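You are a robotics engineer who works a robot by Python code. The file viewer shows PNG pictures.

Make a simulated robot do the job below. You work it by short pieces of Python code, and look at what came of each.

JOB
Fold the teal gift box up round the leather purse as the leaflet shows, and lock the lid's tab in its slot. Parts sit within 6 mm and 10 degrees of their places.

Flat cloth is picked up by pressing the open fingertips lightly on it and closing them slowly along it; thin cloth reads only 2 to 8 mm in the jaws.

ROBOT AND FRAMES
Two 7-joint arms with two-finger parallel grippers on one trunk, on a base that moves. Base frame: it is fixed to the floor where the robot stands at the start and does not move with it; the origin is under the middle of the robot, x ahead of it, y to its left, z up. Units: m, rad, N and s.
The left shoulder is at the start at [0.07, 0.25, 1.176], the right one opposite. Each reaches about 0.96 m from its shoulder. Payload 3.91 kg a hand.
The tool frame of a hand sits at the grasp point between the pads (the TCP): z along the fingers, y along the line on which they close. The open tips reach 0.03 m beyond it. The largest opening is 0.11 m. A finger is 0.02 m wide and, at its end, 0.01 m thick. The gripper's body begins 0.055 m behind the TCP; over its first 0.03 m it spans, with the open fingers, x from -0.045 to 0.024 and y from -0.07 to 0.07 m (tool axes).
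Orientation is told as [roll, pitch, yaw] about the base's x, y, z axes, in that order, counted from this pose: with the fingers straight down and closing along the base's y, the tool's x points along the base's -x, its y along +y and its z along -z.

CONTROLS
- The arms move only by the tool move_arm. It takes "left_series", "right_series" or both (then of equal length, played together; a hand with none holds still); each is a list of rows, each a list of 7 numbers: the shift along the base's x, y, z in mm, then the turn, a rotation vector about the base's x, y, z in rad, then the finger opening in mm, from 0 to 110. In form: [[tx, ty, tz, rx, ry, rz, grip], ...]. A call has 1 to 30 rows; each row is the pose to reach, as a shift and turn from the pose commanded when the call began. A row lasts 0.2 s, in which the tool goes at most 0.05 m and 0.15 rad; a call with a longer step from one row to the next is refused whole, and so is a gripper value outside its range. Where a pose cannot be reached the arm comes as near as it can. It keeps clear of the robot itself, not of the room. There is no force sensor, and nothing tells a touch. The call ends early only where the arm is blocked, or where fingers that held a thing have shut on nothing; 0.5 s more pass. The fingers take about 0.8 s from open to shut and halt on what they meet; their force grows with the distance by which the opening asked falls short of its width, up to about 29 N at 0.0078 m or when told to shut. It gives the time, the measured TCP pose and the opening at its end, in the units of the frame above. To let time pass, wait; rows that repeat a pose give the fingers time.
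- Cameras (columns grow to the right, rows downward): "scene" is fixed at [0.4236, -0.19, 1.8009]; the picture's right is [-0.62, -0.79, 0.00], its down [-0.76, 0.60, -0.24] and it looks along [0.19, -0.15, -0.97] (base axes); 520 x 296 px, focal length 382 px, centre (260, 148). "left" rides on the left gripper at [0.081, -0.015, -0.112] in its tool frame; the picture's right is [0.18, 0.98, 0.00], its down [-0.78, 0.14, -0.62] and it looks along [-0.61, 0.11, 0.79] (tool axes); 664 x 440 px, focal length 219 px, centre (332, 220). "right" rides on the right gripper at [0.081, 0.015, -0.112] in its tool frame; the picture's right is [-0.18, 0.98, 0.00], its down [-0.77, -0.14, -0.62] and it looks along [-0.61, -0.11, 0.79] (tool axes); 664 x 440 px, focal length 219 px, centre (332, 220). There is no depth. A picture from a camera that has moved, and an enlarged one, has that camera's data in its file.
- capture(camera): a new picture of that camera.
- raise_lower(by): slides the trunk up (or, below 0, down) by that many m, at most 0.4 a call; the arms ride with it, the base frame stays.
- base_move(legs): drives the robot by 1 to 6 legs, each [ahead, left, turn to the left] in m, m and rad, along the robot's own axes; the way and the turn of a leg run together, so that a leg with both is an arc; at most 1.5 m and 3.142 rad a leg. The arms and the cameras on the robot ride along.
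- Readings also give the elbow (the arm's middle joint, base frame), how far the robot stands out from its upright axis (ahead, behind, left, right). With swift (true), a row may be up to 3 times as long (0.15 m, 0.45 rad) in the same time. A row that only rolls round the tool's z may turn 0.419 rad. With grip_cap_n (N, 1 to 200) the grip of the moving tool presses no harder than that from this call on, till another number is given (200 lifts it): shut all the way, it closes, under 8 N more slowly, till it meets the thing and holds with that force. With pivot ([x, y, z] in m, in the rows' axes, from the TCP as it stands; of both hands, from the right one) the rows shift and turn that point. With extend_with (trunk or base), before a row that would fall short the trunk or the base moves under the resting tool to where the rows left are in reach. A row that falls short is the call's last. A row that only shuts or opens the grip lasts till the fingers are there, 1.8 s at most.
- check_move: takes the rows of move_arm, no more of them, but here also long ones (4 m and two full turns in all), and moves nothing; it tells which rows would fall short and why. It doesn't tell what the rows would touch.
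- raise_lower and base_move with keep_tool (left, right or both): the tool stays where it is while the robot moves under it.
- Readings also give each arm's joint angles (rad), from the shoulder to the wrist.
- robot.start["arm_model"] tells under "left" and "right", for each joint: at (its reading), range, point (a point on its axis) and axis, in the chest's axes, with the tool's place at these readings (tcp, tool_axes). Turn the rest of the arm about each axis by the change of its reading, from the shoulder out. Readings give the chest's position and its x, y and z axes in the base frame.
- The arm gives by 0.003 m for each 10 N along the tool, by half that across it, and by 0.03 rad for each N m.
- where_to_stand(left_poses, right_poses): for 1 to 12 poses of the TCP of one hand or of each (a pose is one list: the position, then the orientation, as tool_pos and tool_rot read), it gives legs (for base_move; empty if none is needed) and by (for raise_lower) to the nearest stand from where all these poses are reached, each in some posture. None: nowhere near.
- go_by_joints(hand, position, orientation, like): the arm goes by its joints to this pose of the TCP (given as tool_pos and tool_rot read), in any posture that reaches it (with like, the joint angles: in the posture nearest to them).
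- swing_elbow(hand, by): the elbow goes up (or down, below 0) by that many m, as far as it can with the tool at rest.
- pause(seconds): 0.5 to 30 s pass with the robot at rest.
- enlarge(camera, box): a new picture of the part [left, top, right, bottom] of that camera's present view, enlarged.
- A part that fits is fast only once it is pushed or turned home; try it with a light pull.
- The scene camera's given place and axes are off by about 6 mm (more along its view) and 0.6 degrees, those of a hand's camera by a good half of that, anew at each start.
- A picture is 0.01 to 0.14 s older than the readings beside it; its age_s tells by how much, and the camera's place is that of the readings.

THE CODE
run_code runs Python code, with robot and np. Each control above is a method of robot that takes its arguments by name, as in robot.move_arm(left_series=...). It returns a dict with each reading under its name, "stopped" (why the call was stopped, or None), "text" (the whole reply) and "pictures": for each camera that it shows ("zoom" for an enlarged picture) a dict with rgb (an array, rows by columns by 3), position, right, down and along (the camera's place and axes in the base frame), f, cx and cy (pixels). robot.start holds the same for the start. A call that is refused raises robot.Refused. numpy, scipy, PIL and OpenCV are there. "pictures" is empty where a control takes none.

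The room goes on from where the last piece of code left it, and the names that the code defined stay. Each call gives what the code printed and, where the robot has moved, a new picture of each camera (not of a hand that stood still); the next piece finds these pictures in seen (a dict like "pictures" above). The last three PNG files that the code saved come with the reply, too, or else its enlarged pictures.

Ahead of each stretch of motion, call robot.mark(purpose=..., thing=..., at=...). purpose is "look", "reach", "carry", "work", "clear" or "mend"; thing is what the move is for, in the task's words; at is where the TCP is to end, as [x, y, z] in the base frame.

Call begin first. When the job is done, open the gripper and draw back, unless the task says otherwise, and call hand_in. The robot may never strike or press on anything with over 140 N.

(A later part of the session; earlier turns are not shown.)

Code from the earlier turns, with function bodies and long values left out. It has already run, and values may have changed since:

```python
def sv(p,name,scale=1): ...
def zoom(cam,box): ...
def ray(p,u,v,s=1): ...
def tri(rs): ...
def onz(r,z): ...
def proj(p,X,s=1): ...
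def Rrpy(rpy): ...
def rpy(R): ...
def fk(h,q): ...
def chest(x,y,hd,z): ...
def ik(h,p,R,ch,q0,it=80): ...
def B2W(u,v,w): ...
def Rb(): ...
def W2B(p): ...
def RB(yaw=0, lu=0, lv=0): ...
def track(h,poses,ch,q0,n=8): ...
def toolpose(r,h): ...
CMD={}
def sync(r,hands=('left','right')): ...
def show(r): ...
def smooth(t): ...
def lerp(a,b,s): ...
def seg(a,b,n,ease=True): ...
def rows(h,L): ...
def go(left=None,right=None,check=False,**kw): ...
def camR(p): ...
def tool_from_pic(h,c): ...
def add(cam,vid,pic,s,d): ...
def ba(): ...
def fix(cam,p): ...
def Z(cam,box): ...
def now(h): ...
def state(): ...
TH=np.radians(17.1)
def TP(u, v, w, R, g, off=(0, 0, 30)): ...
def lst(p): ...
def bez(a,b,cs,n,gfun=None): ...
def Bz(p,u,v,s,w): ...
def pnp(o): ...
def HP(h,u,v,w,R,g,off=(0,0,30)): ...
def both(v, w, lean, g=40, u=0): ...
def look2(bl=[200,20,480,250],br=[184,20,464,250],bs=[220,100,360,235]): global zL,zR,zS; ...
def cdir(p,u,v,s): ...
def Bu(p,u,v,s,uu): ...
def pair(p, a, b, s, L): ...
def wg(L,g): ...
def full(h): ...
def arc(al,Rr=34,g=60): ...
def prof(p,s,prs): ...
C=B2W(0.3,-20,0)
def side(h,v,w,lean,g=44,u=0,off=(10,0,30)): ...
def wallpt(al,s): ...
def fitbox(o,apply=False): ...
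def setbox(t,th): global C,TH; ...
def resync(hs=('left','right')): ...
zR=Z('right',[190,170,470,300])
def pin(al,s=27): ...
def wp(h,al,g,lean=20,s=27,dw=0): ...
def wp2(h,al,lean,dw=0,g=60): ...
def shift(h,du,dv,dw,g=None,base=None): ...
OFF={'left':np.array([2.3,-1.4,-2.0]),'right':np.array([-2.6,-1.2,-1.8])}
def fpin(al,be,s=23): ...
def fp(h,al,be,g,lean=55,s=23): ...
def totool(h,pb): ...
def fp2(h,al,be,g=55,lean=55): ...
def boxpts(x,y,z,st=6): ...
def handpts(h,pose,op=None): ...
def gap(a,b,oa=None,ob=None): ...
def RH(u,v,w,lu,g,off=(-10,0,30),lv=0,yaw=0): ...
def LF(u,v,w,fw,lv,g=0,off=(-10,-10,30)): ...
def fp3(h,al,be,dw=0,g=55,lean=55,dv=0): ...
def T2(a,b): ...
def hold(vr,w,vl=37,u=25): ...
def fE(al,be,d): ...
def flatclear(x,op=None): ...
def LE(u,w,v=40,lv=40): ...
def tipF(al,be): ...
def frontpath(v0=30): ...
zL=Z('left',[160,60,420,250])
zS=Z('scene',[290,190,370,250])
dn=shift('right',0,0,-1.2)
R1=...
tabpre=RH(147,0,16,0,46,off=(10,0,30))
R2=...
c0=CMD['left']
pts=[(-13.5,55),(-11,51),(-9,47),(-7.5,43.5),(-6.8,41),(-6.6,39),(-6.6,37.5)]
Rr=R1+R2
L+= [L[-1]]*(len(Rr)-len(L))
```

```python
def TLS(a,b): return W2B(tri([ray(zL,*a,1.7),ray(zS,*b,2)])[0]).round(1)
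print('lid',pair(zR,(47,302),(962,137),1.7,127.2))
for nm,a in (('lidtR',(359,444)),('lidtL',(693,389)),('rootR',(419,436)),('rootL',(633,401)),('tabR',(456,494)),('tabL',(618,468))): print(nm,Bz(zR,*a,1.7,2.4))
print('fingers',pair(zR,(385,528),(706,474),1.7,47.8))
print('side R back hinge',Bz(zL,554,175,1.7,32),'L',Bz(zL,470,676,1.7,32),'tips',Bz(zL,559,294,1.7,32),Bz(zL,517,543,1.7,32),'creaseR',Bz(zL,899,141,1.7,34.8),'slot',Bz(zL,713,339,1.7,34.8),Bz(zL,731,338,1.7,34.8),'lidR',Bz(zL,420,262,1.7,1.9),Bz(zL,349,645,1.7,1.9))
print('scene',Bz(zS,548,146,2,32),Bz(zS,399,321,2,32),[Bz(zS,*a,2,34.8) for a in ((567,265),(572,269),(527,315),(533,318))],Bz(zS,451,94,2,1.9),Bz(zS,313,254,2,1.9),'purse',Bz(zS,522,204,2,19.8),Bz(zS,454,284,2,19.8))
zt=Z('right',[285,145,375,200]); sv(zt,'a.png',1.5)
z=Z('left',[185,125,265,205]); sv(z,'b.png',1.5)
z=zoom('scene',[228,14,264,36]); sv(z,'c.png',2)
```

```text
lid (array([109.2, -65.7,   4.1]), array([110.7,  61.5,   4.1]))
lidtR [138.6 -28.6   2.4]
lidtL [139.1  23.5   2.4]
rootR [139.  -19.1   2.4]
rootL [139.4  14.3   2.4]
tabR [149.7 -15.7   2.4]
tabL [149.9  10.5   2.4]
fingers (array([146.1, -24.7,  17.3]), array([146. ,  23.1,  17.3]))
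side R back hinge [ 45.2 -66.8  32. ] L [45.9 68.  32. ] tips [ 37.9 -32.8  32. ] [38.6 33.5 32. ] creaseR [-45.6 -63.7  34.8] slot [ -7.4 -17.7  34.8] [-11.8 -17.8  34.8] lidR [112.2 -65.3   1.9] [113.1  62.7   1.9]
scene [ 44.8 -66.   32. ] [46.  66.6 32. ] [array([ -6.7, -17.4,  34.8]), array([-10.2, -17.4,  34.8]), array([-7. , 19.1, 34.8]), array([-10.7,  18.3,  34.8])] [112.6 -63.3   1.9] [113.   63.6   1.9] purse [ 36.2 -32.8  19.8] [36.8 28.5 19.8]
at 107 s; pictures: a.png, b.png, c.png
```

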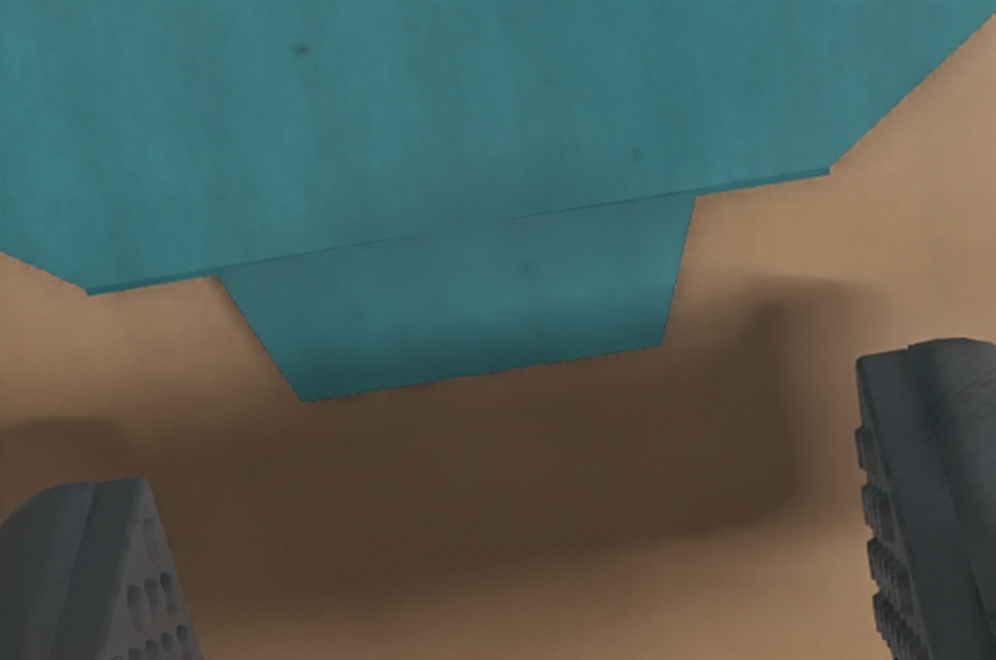

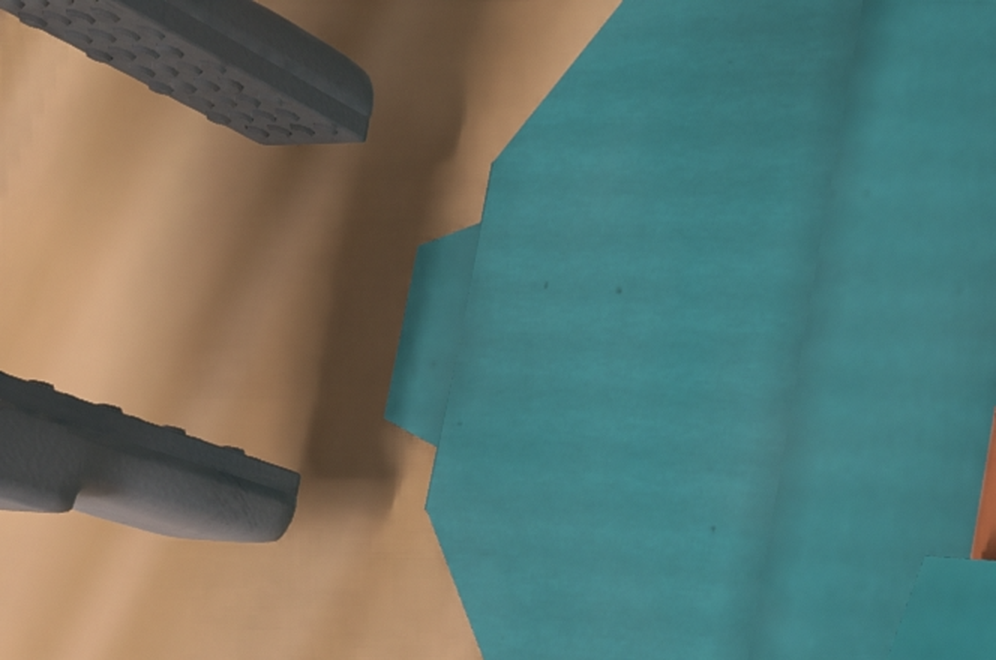

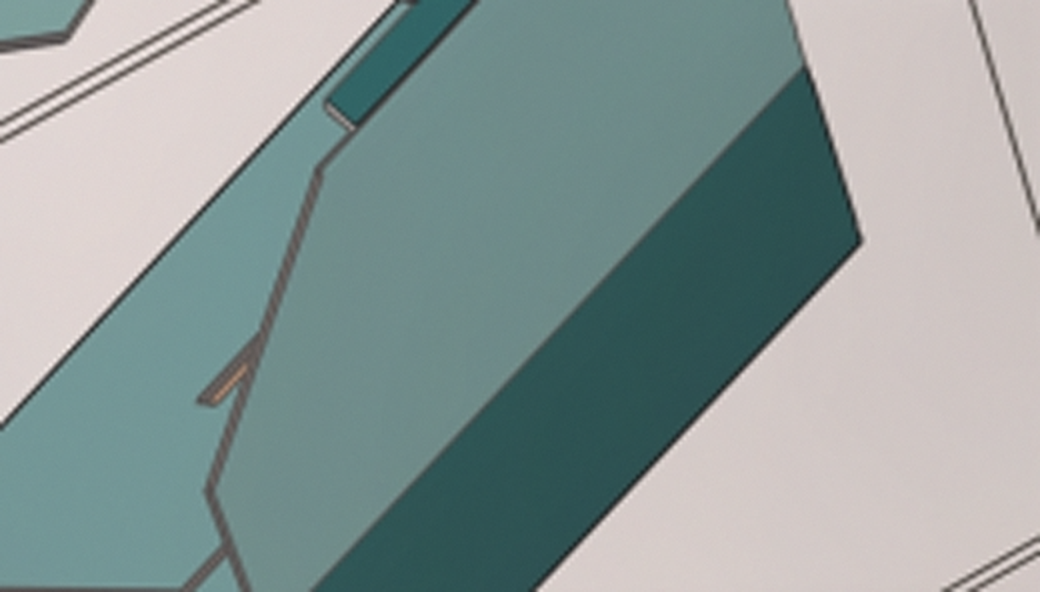

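```python
OFF['right']=np.array([-1.5,-0.8,-1.5])+np.array([0.3,-1.5,0.3])
HU,HW=139.0,0.93
def tabpin(th,s=5.8,lean=0,g=10,dw=0):
    a=np.radians(th); return RH(HU+s*np.cos(a),0,HW+s*np.sin(a)+dw,-lean,g,off=(10,0,29.1),yaw=-0.5)
g0=tabpin(0,lean=1,g=42,dw=-0.7)
print(rows('right',[g0]), gap(CMD['left'],tabpin(100,lean=20),0))
robot.mark(purpose='reach',thing="lid's tab",at=lst(g0[0]))
r=go(right=seg(CMD['right'],g0,4),left=seg(CMD['left'],shift('left',0,0,-1.5),2))
state()
zt=Z('right',[285,150,385,215]); sv(zt,'a.png',1.5)
zu=Z('left',[185,125,265,205]); sv(zu,'b.png',1.5)
```

```text
[[-2.0172061469247993, -2.063316814100269, -16.199914651917837, 0.0037851337562412398, -0.01703796100958391, -0.008726424734245685, 42.0]] (29.2, [2.0, 32.0, 91.0])
t 107.8 stopped None
left tipB [-18.4  30.5  40.7] errB [-1.3  1.7  5.1] rerr [-0.009 -0.     0.002] open 0.0001 q [1.281, 0.309, -1.758, 2.215, -2.77, 1.196, 0.696]
right tipB [156.5  -1.1   0.6] errB [2.9 1.2 2.3] rerr [-0.     0.     0.002] open 0.043 q [1.342, 0.487, -1.518, 1.593, -1.789, 1.506, -2.344]
left settled tipB [-17.8  31.1  41.5] errB [-0.8  2.4  5.9] rerrB [-0.009  0.001  0.005]
right settled tipB [154.1  -1.3   0.9] errB [0.4 1.1 2.6] rerrB [-0.001 -0.003  0.003]
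at 108 s; pictures: scene, right, a.png, b.png
```

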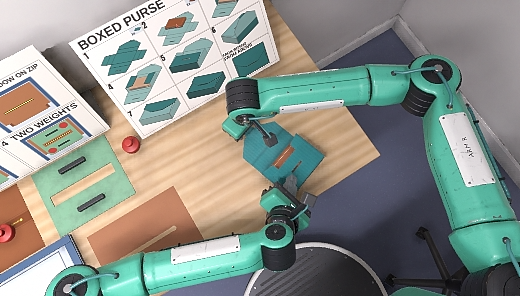

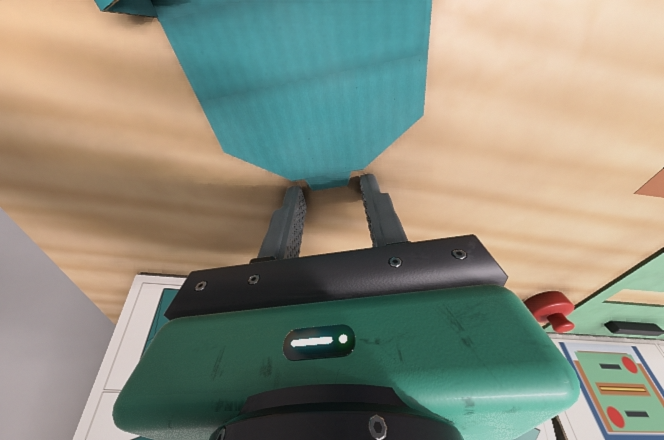

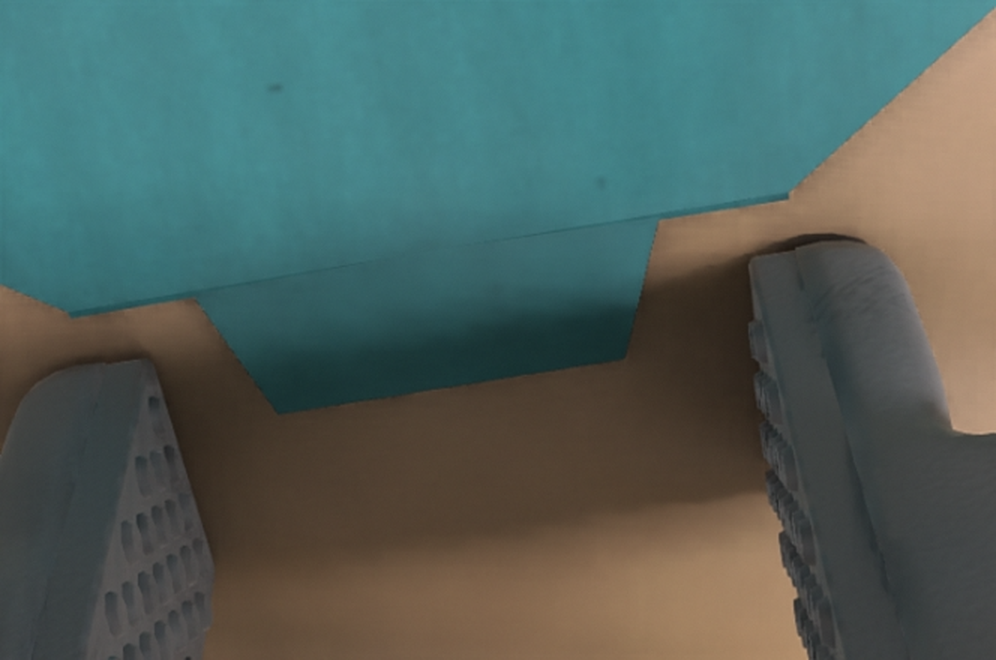

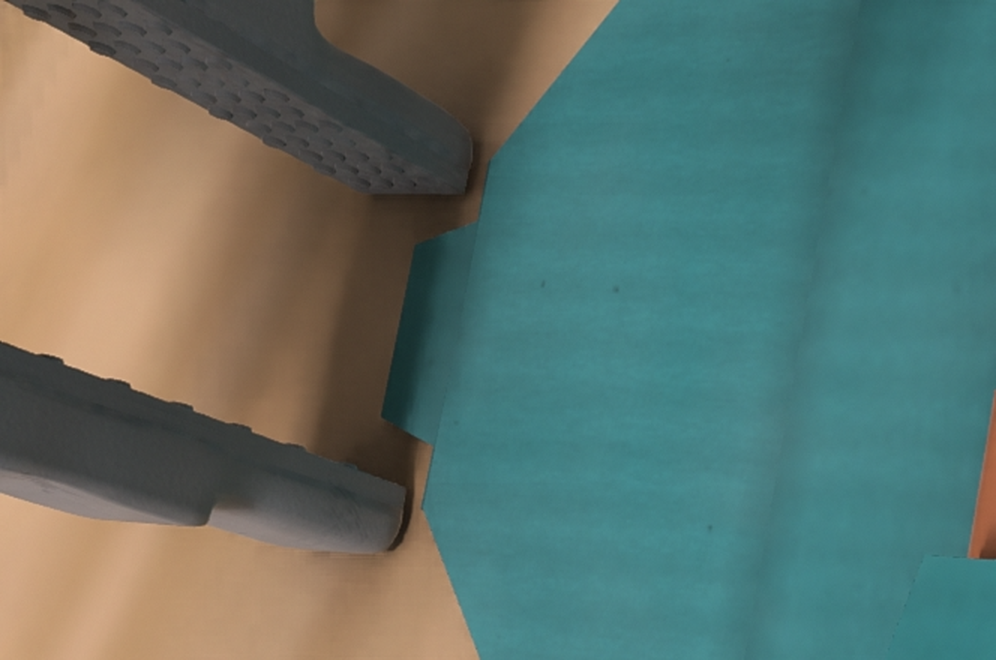

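```python
fr=pair(zt,(152,360),(749,258),1.5,44.1); print(fr)
w0=fr[0][2]
q=[Bz(zt,*a,1.5,w0+1.9) for a in ((196,298),(659,221),(279,414),(627,359))]; print(q)
dv=float(np.mean([x[1] for x in q])-np.mean([x[1] for x in fr])); s0=float(np.mean([x[0] for x in fr])-0.3-(q[0][0]+q[1][0])/2); print(dv,s0)
OFF['right'][1]+=dv
g0=tabpin(0,lean=1,g=42,dw=-0.9)
robot.mark(purpose='work',thing="lid's tab",at=lst(tabpin(90,lean=18)[0]))
r=go(right=[g0]+wg([g0],10),grip_cap_n=8)
if 0.025<r['right_opening']<0.033:
    r=go(right=[tabpin(t,lean=1+t*0.19,dw=-0.3) for t in (6,16,30,44,56,62)])
state()
zt=Z('right',[285,150,385,215]); sv(zt,'a.png',1.5)
zu=Z('left',[185,125,265,205]); sv(zu,'b.png',1.5)
```

```text
(array([143.5, -23.1,   2.4]), array([143.6,  21. ,   2.4]))
[array([138.3, -18.2,   4.3]), array([138.6,  15. ,   4.3]), array([148.7, -14.6,   4.3]), array([149. ,  11.3,   4.3])]
-0.5749999999999984 4.800000000000011
t 109.1 stopped None
left tipB [-18.4  30.5  40.6] errB [-1.3  1.7  5. ] rerr [-0.009 -0.     0.002] open 0.0001 q [1.281, 0.309, -1.758, 2.215, -2.77, 1.196, 0.696]
right tipB [156.2  -2.9   1.2] errB [2.6 0.  3.1] rerr [0.002 0.001 0.003] open 0.0286 q [1.342, 0.489, -1.517, 1.592, -1.787, 1.506, -2.346]
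t 111.5 stopped stopped in row 6 (right hand): the held thing left the tool; the commanded pose is now the measured one
left tipB [-18.9  30.9  42.8] errB [-1.7  2.2  7.2] rerr [-0.012  0.002 -0.001] open 0.0001 q [1.283, 0.311, -1.754, 2.218, -2.768, 1.196, 0.695]
right tipB [152.6  -1.8   8.6] errB [2.  1.1 2.8] rerr [ 0.002 -0.001  0.001] open 0.011 q [1.33, 0.572, -1.52, 1.766, -1.962, 1.389, -2.234]
time_s: 111.5
left_tool_pos: [0.4819, -0.325, 0.9125]
left_tool_rot: [-0.568, 0.678, 1.408]
left_opening: 0.0001
left_joint angles: [1.283, 0.311, -1.754, 2.218, -2.768, 1.196, 0.695]
left_elbow: [0.5458, 0.1265, 1.0618]
right_tool_pos: [0.6632, -0.3402, 0.8879]
right_tool_rot: [0.004, -0.224, 0.206]
right_opening: 0.011
right_joint angles: [1.33, 0.572, -1.52, 1.766, -1.962, 1.389, -2.234]
right_elbow: [0.4324, -0.6693, 1.0956]
right joints allow a turn about the tool's z of: [5.76, -0.698]
trunk travel left (down, up): [-0.611, 0.329]
robot x, y, heading: [0.0693, -0.1796, -0.1]
stands out: [0.64, 0.29, 0.427, 0.52]
chest position: [0.0753, -0.1807, 1.1771]
chest axes: [[0.995, -0.0998, -0.0038], [0.0998, 0.995, 0.0005], [0.0037, -0.0009, 1.0]]
stopped in row 6 (right hand): the held thing left the tool; the commanded pose is now the measured one
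left settled tipB [-19.4  30.4  42.3] errB [-2.3  1.7  6.6] rerrB [-0.011  0.004  0.002]
right settled tipB [150.8  -2.    8.1] errB [0.3 0.9 2.2] rerrB [ 0.001 -0.001  0.   ]
at 111 s; pictures: scene, right, a.png, b.png
```

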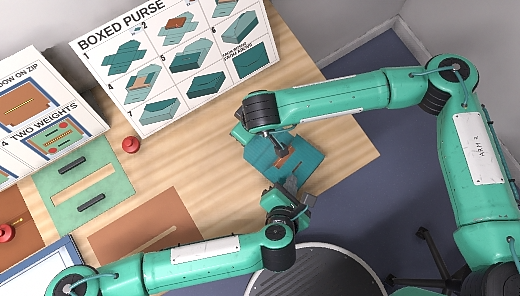

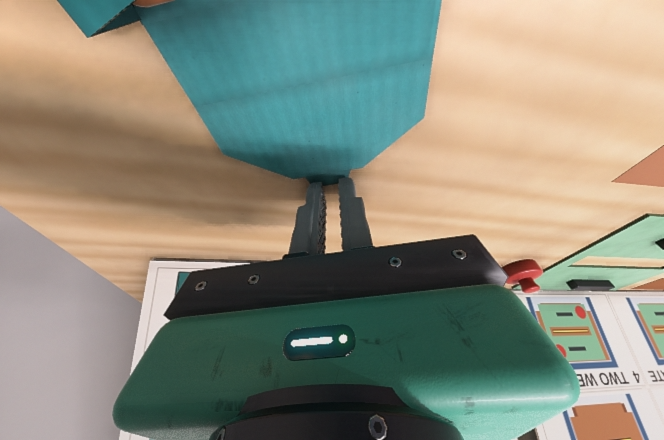

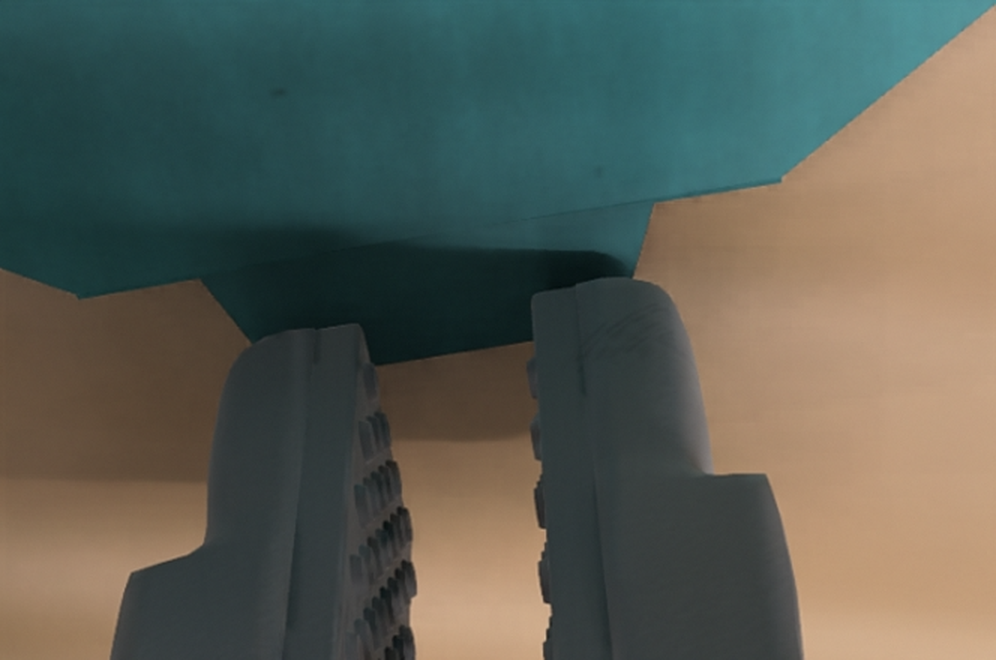

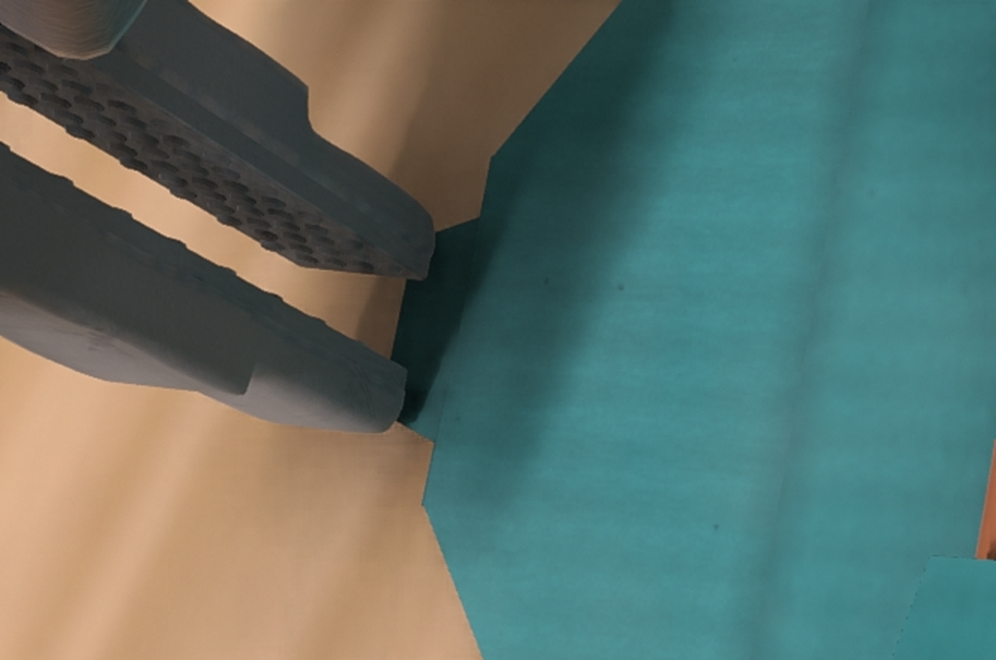

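```python
print(pair(zt,(78,298),(781,181),1.5,51.7),Bz(zt,373,364,1.5,4),Bz(zt,533,341,1.5,4))
OFF['right']=np.array([-1.5,-2.5,-1.3])
def RP(u,w,g,pitch=2.5,lv=0,v=0,x=0,gcmd=None):
    # lower edge of the rear pad at u,w ; pitch: hand top leans back
    p=HP('right',u,v,w,RB(-90.5,pitch,-lv),g,(x,g/2,30))
    if gcmd is not None: p[2]=gcmd
    return p
resync(('right',)); CMD['right'][2]=11
pre=RP(154,9,64)
path=bez(CMD['right'],pre,[CMD['right'][0]+[0,0,0.03],pre[0]+[0,0,0.025]],14,lambda s:64)
for i,x in enumerate(path): x[1]=lerp(CMD['right'],pre,np.clip((i+0.3)/13,0,1))[1]
print([gap(CMD['left'],x,0)[0] for x in path],[handpts('right',x)[:,2].min().round(0) for x in path])
ck=robot.check_move(right_series=rows('right',path))['text']; print(ck)
if 'every row' in ck:
    robot.mark(purpose='mend',thing="lid's tab",at=lst(pre[0]))
    r=go(right=path)
state()
zt=Z('right',[250,130,430,240]); sv(zt,'a.png',1.5)
zu=Z('left',[185,125,265,205]); sv(zu,'b.png',1.5)
```

```text
(array([136. , -28.3,   4. ]), array([136.7,  23.4,   4. ])) [146.9  -8.5   4. ] [147.4   3.8   4. ]
[34.1, 21.0, 16.8, 20.8, 22.0, 23.3, 30.1, 38.4, 47.4, 57.1, 67.6, 68.5, 63.4, 61.1] [np.float64(7.0), np.float64(11.0), np.float64(15.0), np.float64(19.0), np.float64(22.0), np.float64(24.0), np.float64(26.0), np.float64(25.0), np.float64(24.0), np.float64(22.0), np.float64(19.0), np.float64(15.0), np.float64(11.0), np.float64(7.0)]
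every row is in reach
t 114.8 stopped None
left tipB [-18.9  31.   42.8] errB [-1.7  2.3  7.2] rerr [-0.012  0.002 -0.001] open 0.0001 q [1.283, 0.311, -1.754, 2.218, -2.768, 1.196, 0.695]
right tipB [122.6  -1.7  11.3] errB [2.1 0.7 2.2] rerr [-0.006  0.     0.003] open 0.0641 q [1.246, 0.51, -1.37, 1.672, -1.824, 1.669, -0.752]
left settled tipB [-19.3  30.4  42.2] errB [-2.2  1.8  6.5] rerrB [-0.011  0.004  0.002]
right settled tipB [120.9   1.   11.5] errB [0.4 3.5 2.4] rerrB [-0.007  0.003  0.005]
at 115 s; pictures: scene, right, a.png, b.png
```

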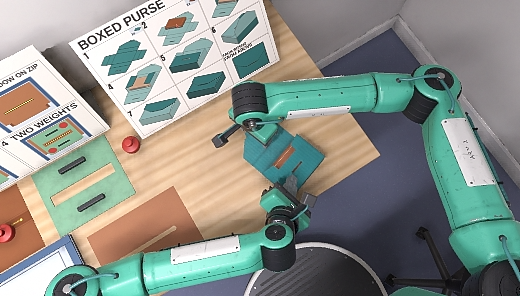

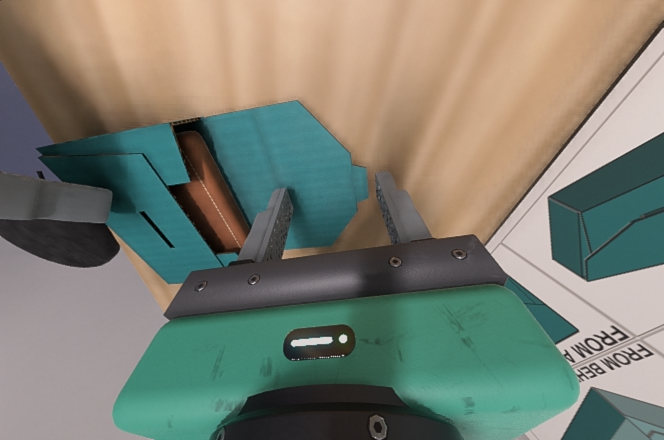

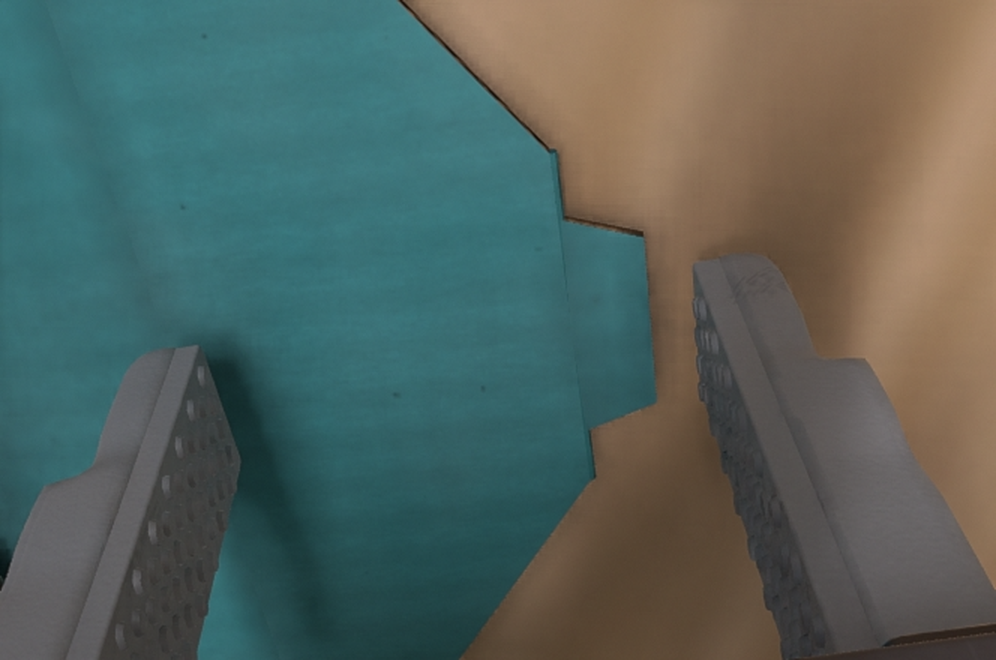

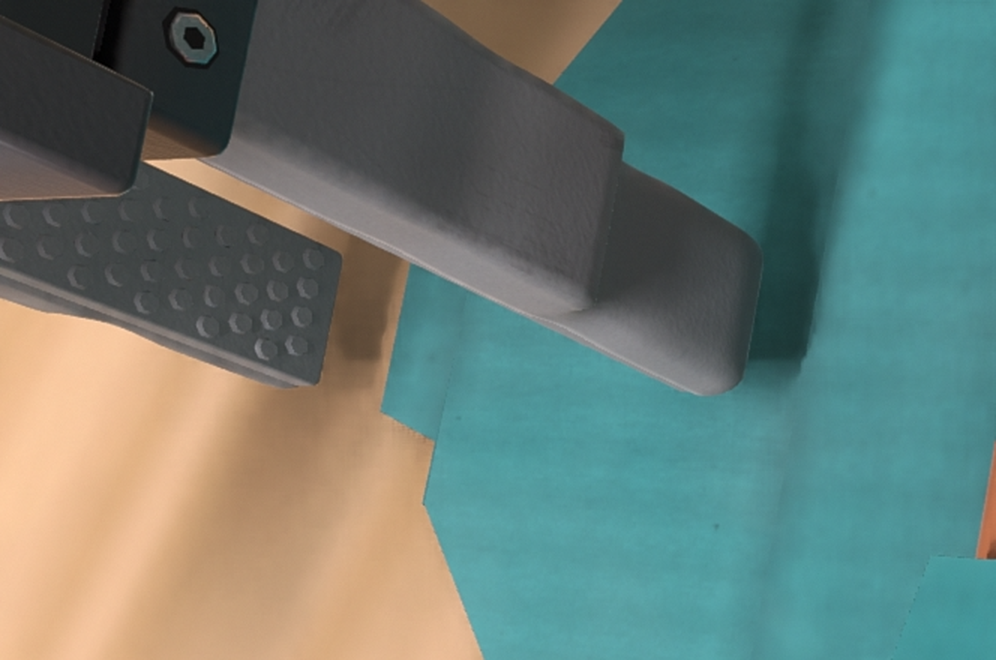

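```python
state()
print(C,TH)
sv(full('right'),'r.png',1.5); sv(full('left'),'l.png',1.5); sv(Z('scene',[140,60,380,236]),'s.png',1.5)
```

```text
left settled tipB [-19.3  30.4  42.2] errB [-2.2  1.8  6.5] rerrB [-0.011  0.004  0.002]
right settled tipB [120.9   1.   11.5] errB [0.4 3.5 2.4] rerrB [-0.007  0.003  0.005]
[ 0.5203 -0.3694  0.85  ] 0.21424522813061625
at 115 s; pictures: r.png, l.png, s.png
```

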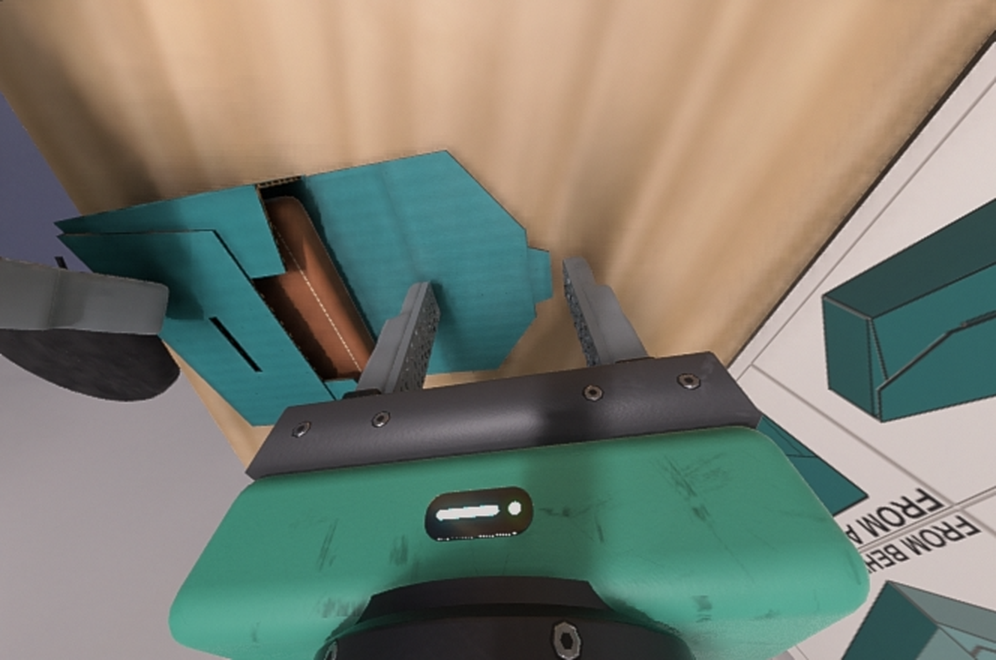

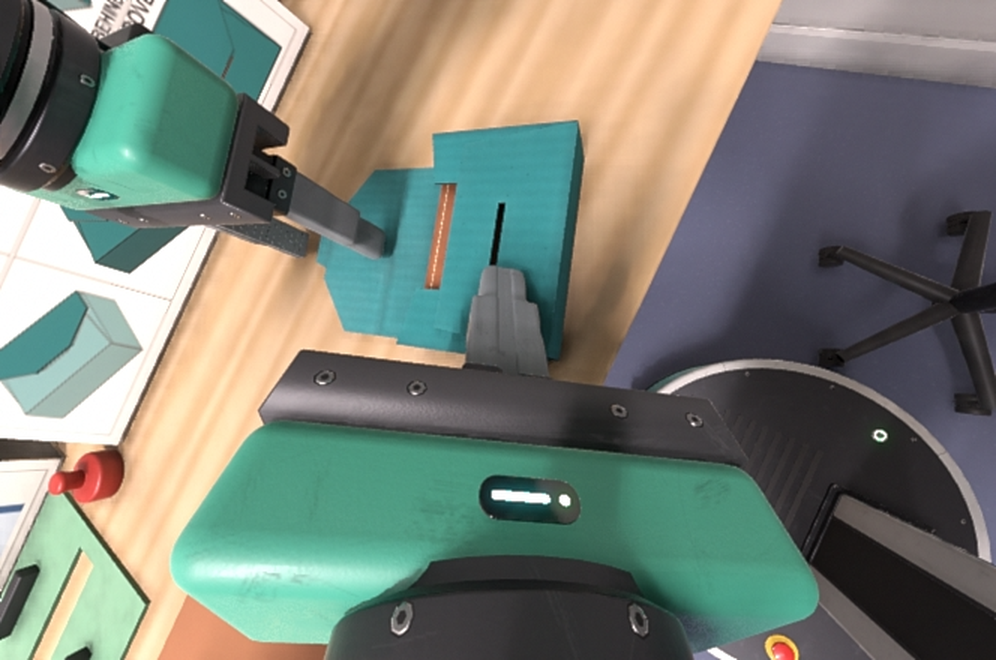

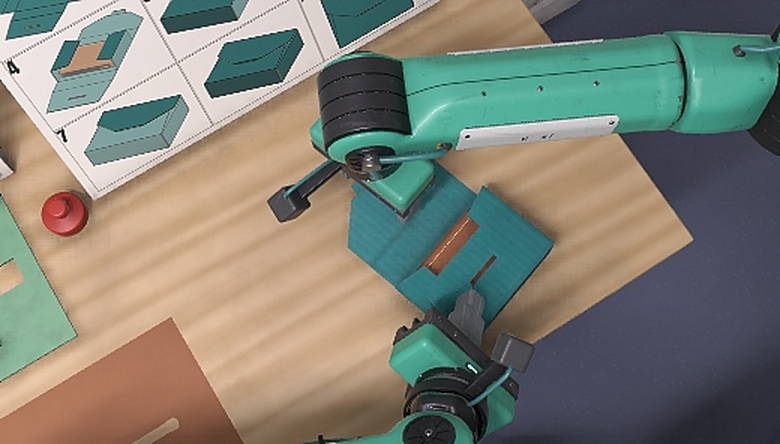

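```python
for nm,pts,w in (('lid end',[(552,151),(596,477)],1.9),('root',[(565,219),(592,429)],1.9),('tip',[(644,237),(656,403)],1.9)):
    print(nm,[Bz(zt,*p,1.5,w) for p in pts])
print(pair(zt,(552,151),(596,477),1.5,51.6))
p,R=now('right')
for off in ((10,32,30),(-10,32,30),(10,-32,30),(-10,-32,30)):
    print(off,W2B(p+R@np.array(off)/1000).round(1))
print(Bz(zt,695,263,1.5,10),Bz(zt,198,346,1.5,13))
sv(zt,'a.png',1.5); sv(zu,'b.png',1.5)
```

```text
lid end [array([137.8,  25.3,   1.9]), array([137.7, -27.4,   1.9])]
root [array([138.3,  15.7,   1.9]), array([138.1, -18.4,   1.9])]
tip [array([148.5,  11.4,   1.9]), array([147.9, -15.3,   1.9])]
(array([137.9,  26.4,   4.9]), array([137.8, -25.2,   4.9]))
(10, 32, 30) [152.9  10.9  10. ]
(-10, 32, 30) [152.8  -9.1  10.1]
(10, -32, 30) [88.9 11.1 13. ]
(-10, -32, 30) [88.9 -8.9 13.1]
[154.3  10.6  10. ] [87.5 10.7 13. ]
at 115 s; pictures: a.png, b.png
```

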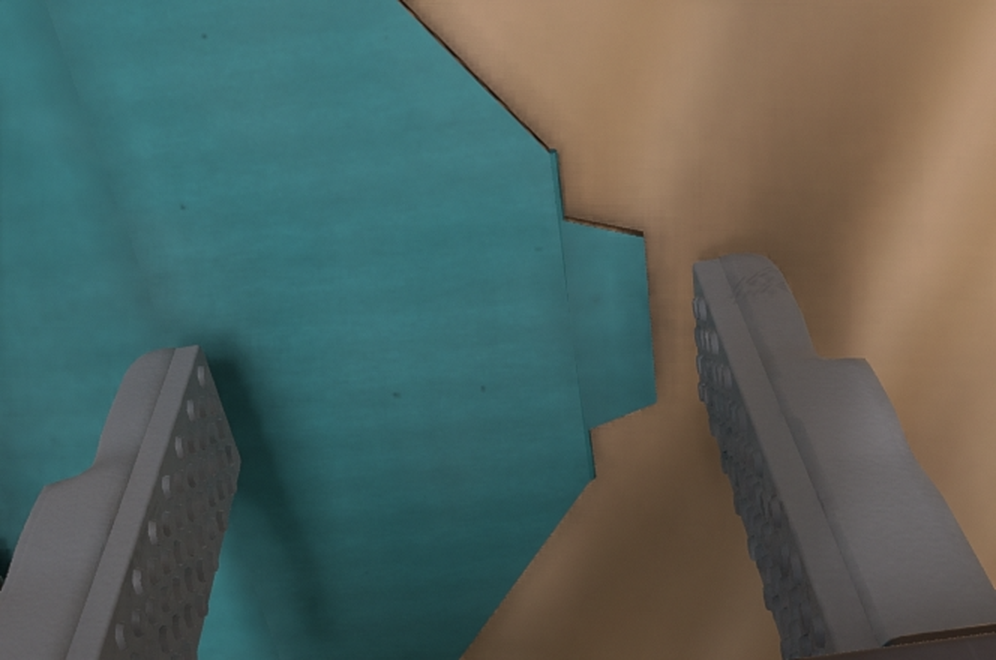

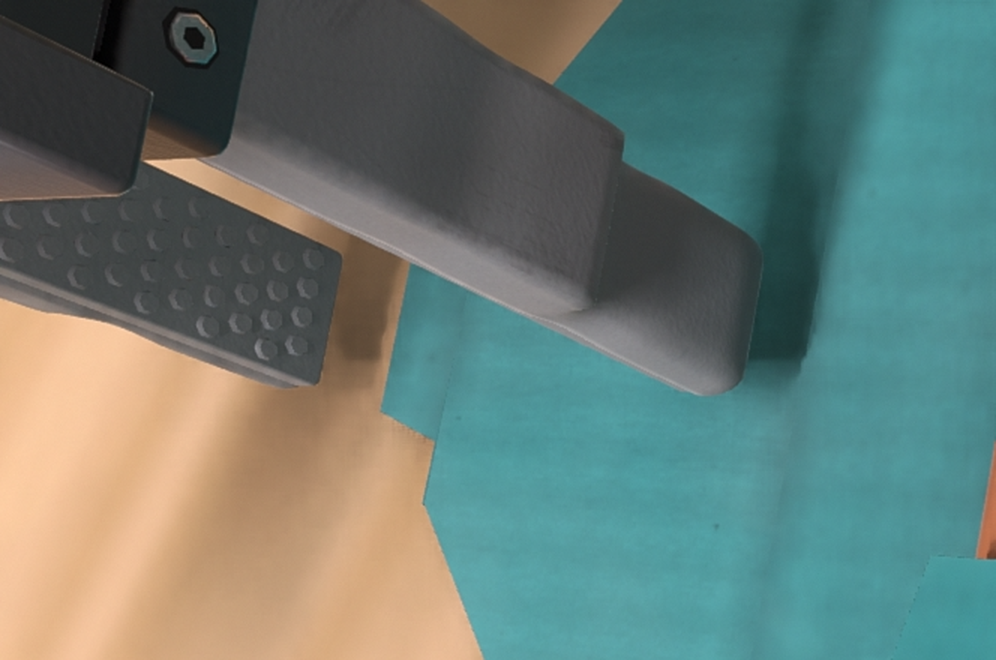

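```python
tgt=RP(151.0,-0.7,64,v=-2.5)
robot.mark(purpose='reach',thing="the lid's tab",at=[float(x) for x in tgt[0]])
L=seg(CMD['right'],tgt,4)
r=go(right=L,grip_cap_n=4.5)
state()
zt=Z('right',[260,140,420,246]); sv(zt,'a.png',1.5)
zu=Z('left',[185,125,265,205]); sv(zu,'b.png',1.5)
```

```text
t 116.0 stopped None
left tipB [-18.9  31.   42.8] errB [-1.7  2.3  7.2] rerr [-0.012  0.002 -0.001] open 0.0001 q [1.283, 0.311, -1.754, 2.218, -2.768, 1.196, 0.695]
right tipB [120.5  -3.4   2. ] errB [3.  1.4 2.6] rerr [-0.004 -0.     0.006] open 0.0641 q [1.232, 0.517, -1.377, 1.676, -1.834, 1.655, -0.757]
left settled tipB [-19.3  30.5  42.2] errB [-2.2  1.8  6.6] rerrB [-0.011  0.003  0.002]
right settled tipB [118.2  -1.4   2.5] errB [0.8 3.6 3.1] rerrB [-0.008  0.002  0.006]
at 116 s; pictures: scene, right, a.png, b.png
```

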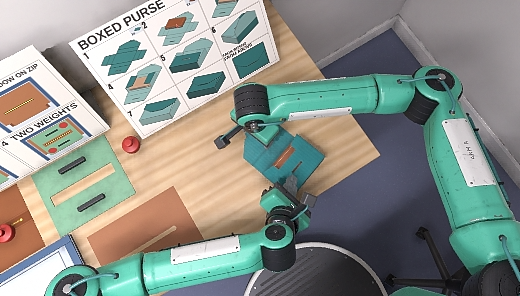

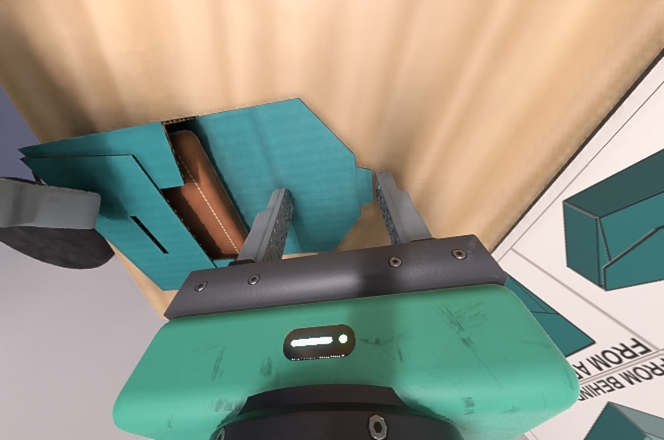

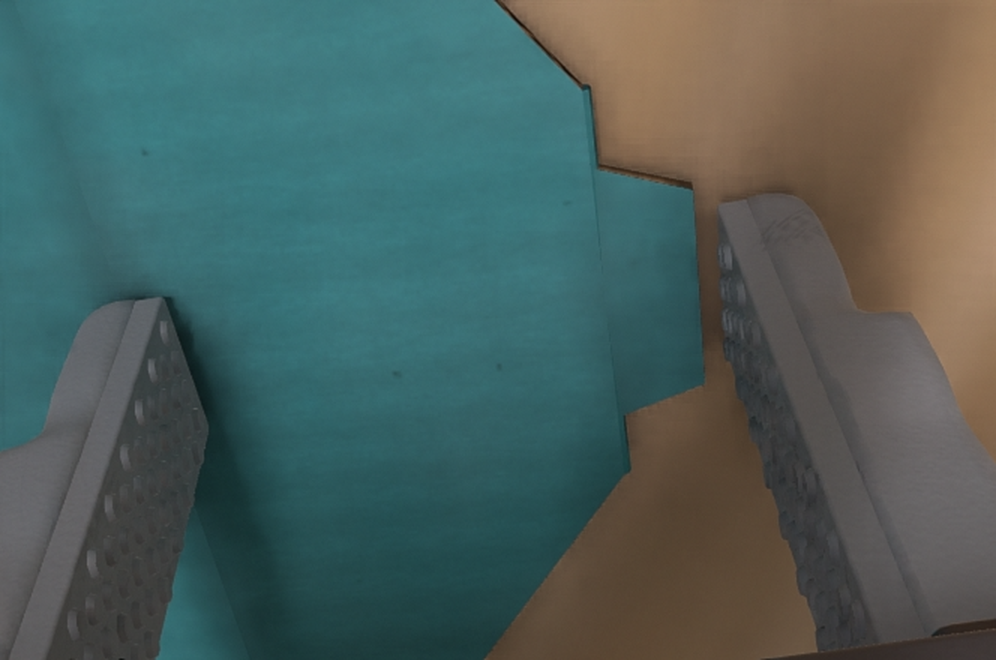

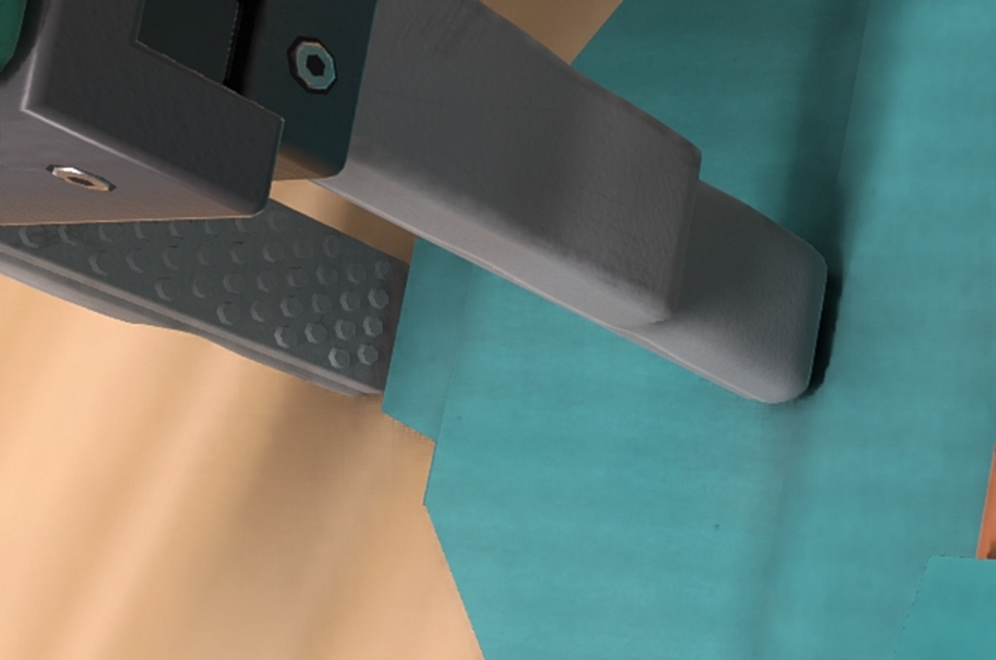

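```python
tgt=shift('right',0,0,0.5,39)
robot.mark(purpose='work',thing="the lid's tab",at=[float(x) for x in tgt[0]])
r=go(right=[tgt]*2)
state()
zt=Z('right',[260,140,420,246]); sv(zt,'a.png',1.5)
zu=Z('left',[185,125,265,205]); sv(zu,'b.png',1.5)
```

```text
t 118.5 stopped None
left tipB [-21.2  31.8  42. ] errB [-4.   3.1  6.5] rerr [-0.011  0.005 -0.004] open 0.0001 q [1.283, 0.311, -1.754, 2.222, -2.765, 1.194, 0.695]
right tipB [121.2  -3.9   1.9] errB [3.6 0.9 2. ] rerr [-0.003 -0.002  0.   ] open 0.0413 q [1.234, 0.517, -1.377, 1.676, -1.838, 1.653, -0.75]
left settled tipB [-21.   30.4  42.3] errB [-3.8  1.8  6.7] rerrB [-0.011  0.01  -0.001]
right settled tipB [120.8  -1.1   3. ] errB [3.2 3.8 3.1] rerrB [-0.006 -0.002 -0.002]
at 119 s; pictures: scene, right, a.png, b.png
```

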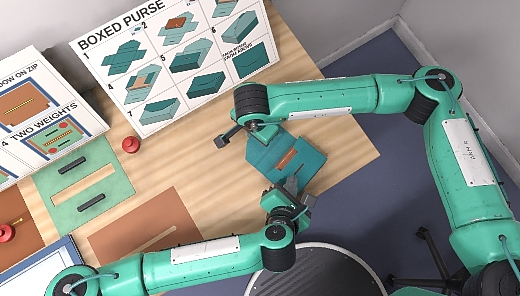

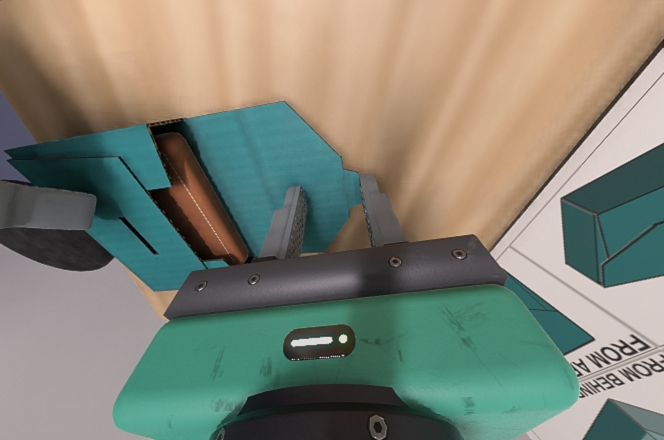

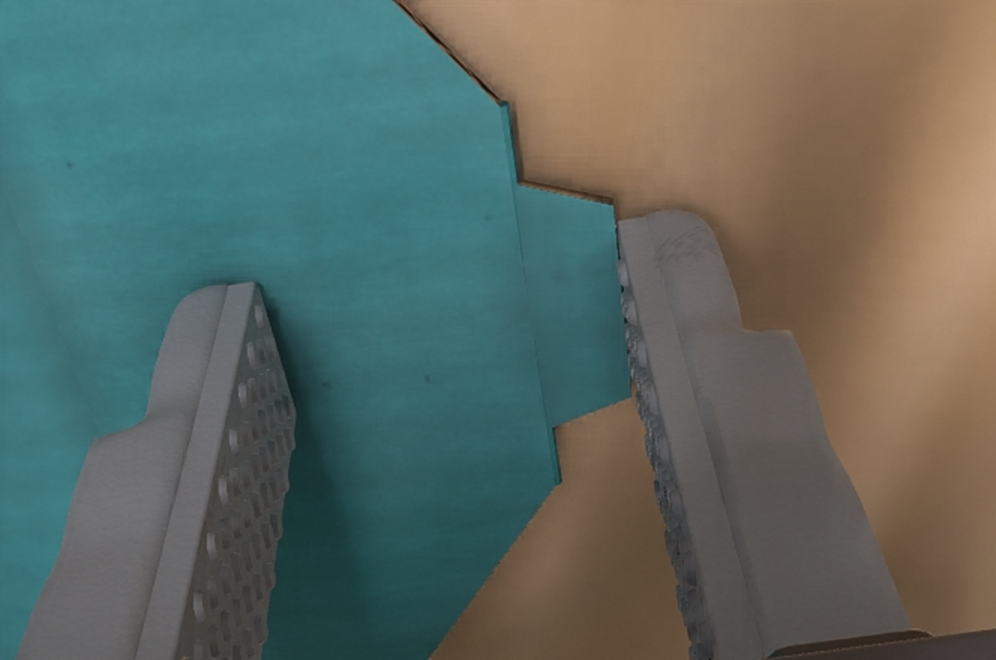

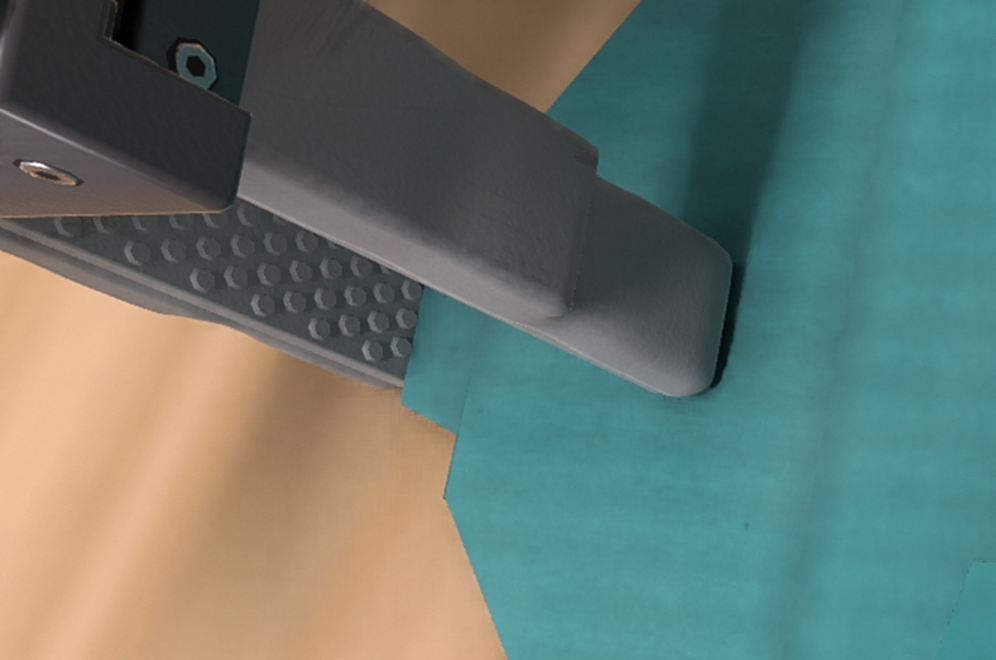

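```python
base_tab=[CMD['right'][0].copy(),CMD['right'][1].copy(),CMD['right'][2]]
L=[shift('right',-a,0,h,base=base_tab) for h,a in ((1.2,0.3),(2.6,0.7),(4,1.3),(5.3,2.1),(6.3,3.0),(7.0,3.9))]
robot.mark(purpose='work',thing="the lid's tab",at=[float(x) for x in L[-1][0]])
r=go(right=L)
state()
zt=Z('right',[260,140,420,246]); sv(zt,'a.png',1.5)
zu=Z('left',[185,125,265,205]); sv(zu,'b.png',1.5)
```

```text
t 120.0 stopped None
left tipB [-21.2  31.8  42. ] errB [-4.   3.1  6.5] rerr [-0.011  0.005 -0.004] open 0.0001 q [1.283, 0.311, -1.754, 2.222, -2.763, 1.194, 0.695]
right tipB [117.3  -4.9   9.7] errB [ 3.5 -0.1  2.8] rerr [-0.    -0.007  0.004] open 0.0394 q [1.239, 0.527, -1.368, 1.693, -1.826, 1.66, -0.749]
left settled tipB [-21.   30.5  42.3] errB [-3.8  1.8  6.7] rerrB [-0.011  0.01  -0.001]
right settled tipB [116.4  -2.   10.4] errB [2.6 2.7 3.5] rerrB [ 0.001 -0.004  0.003]
at 120 s; pictures: scene, right, a.png, b.png
```

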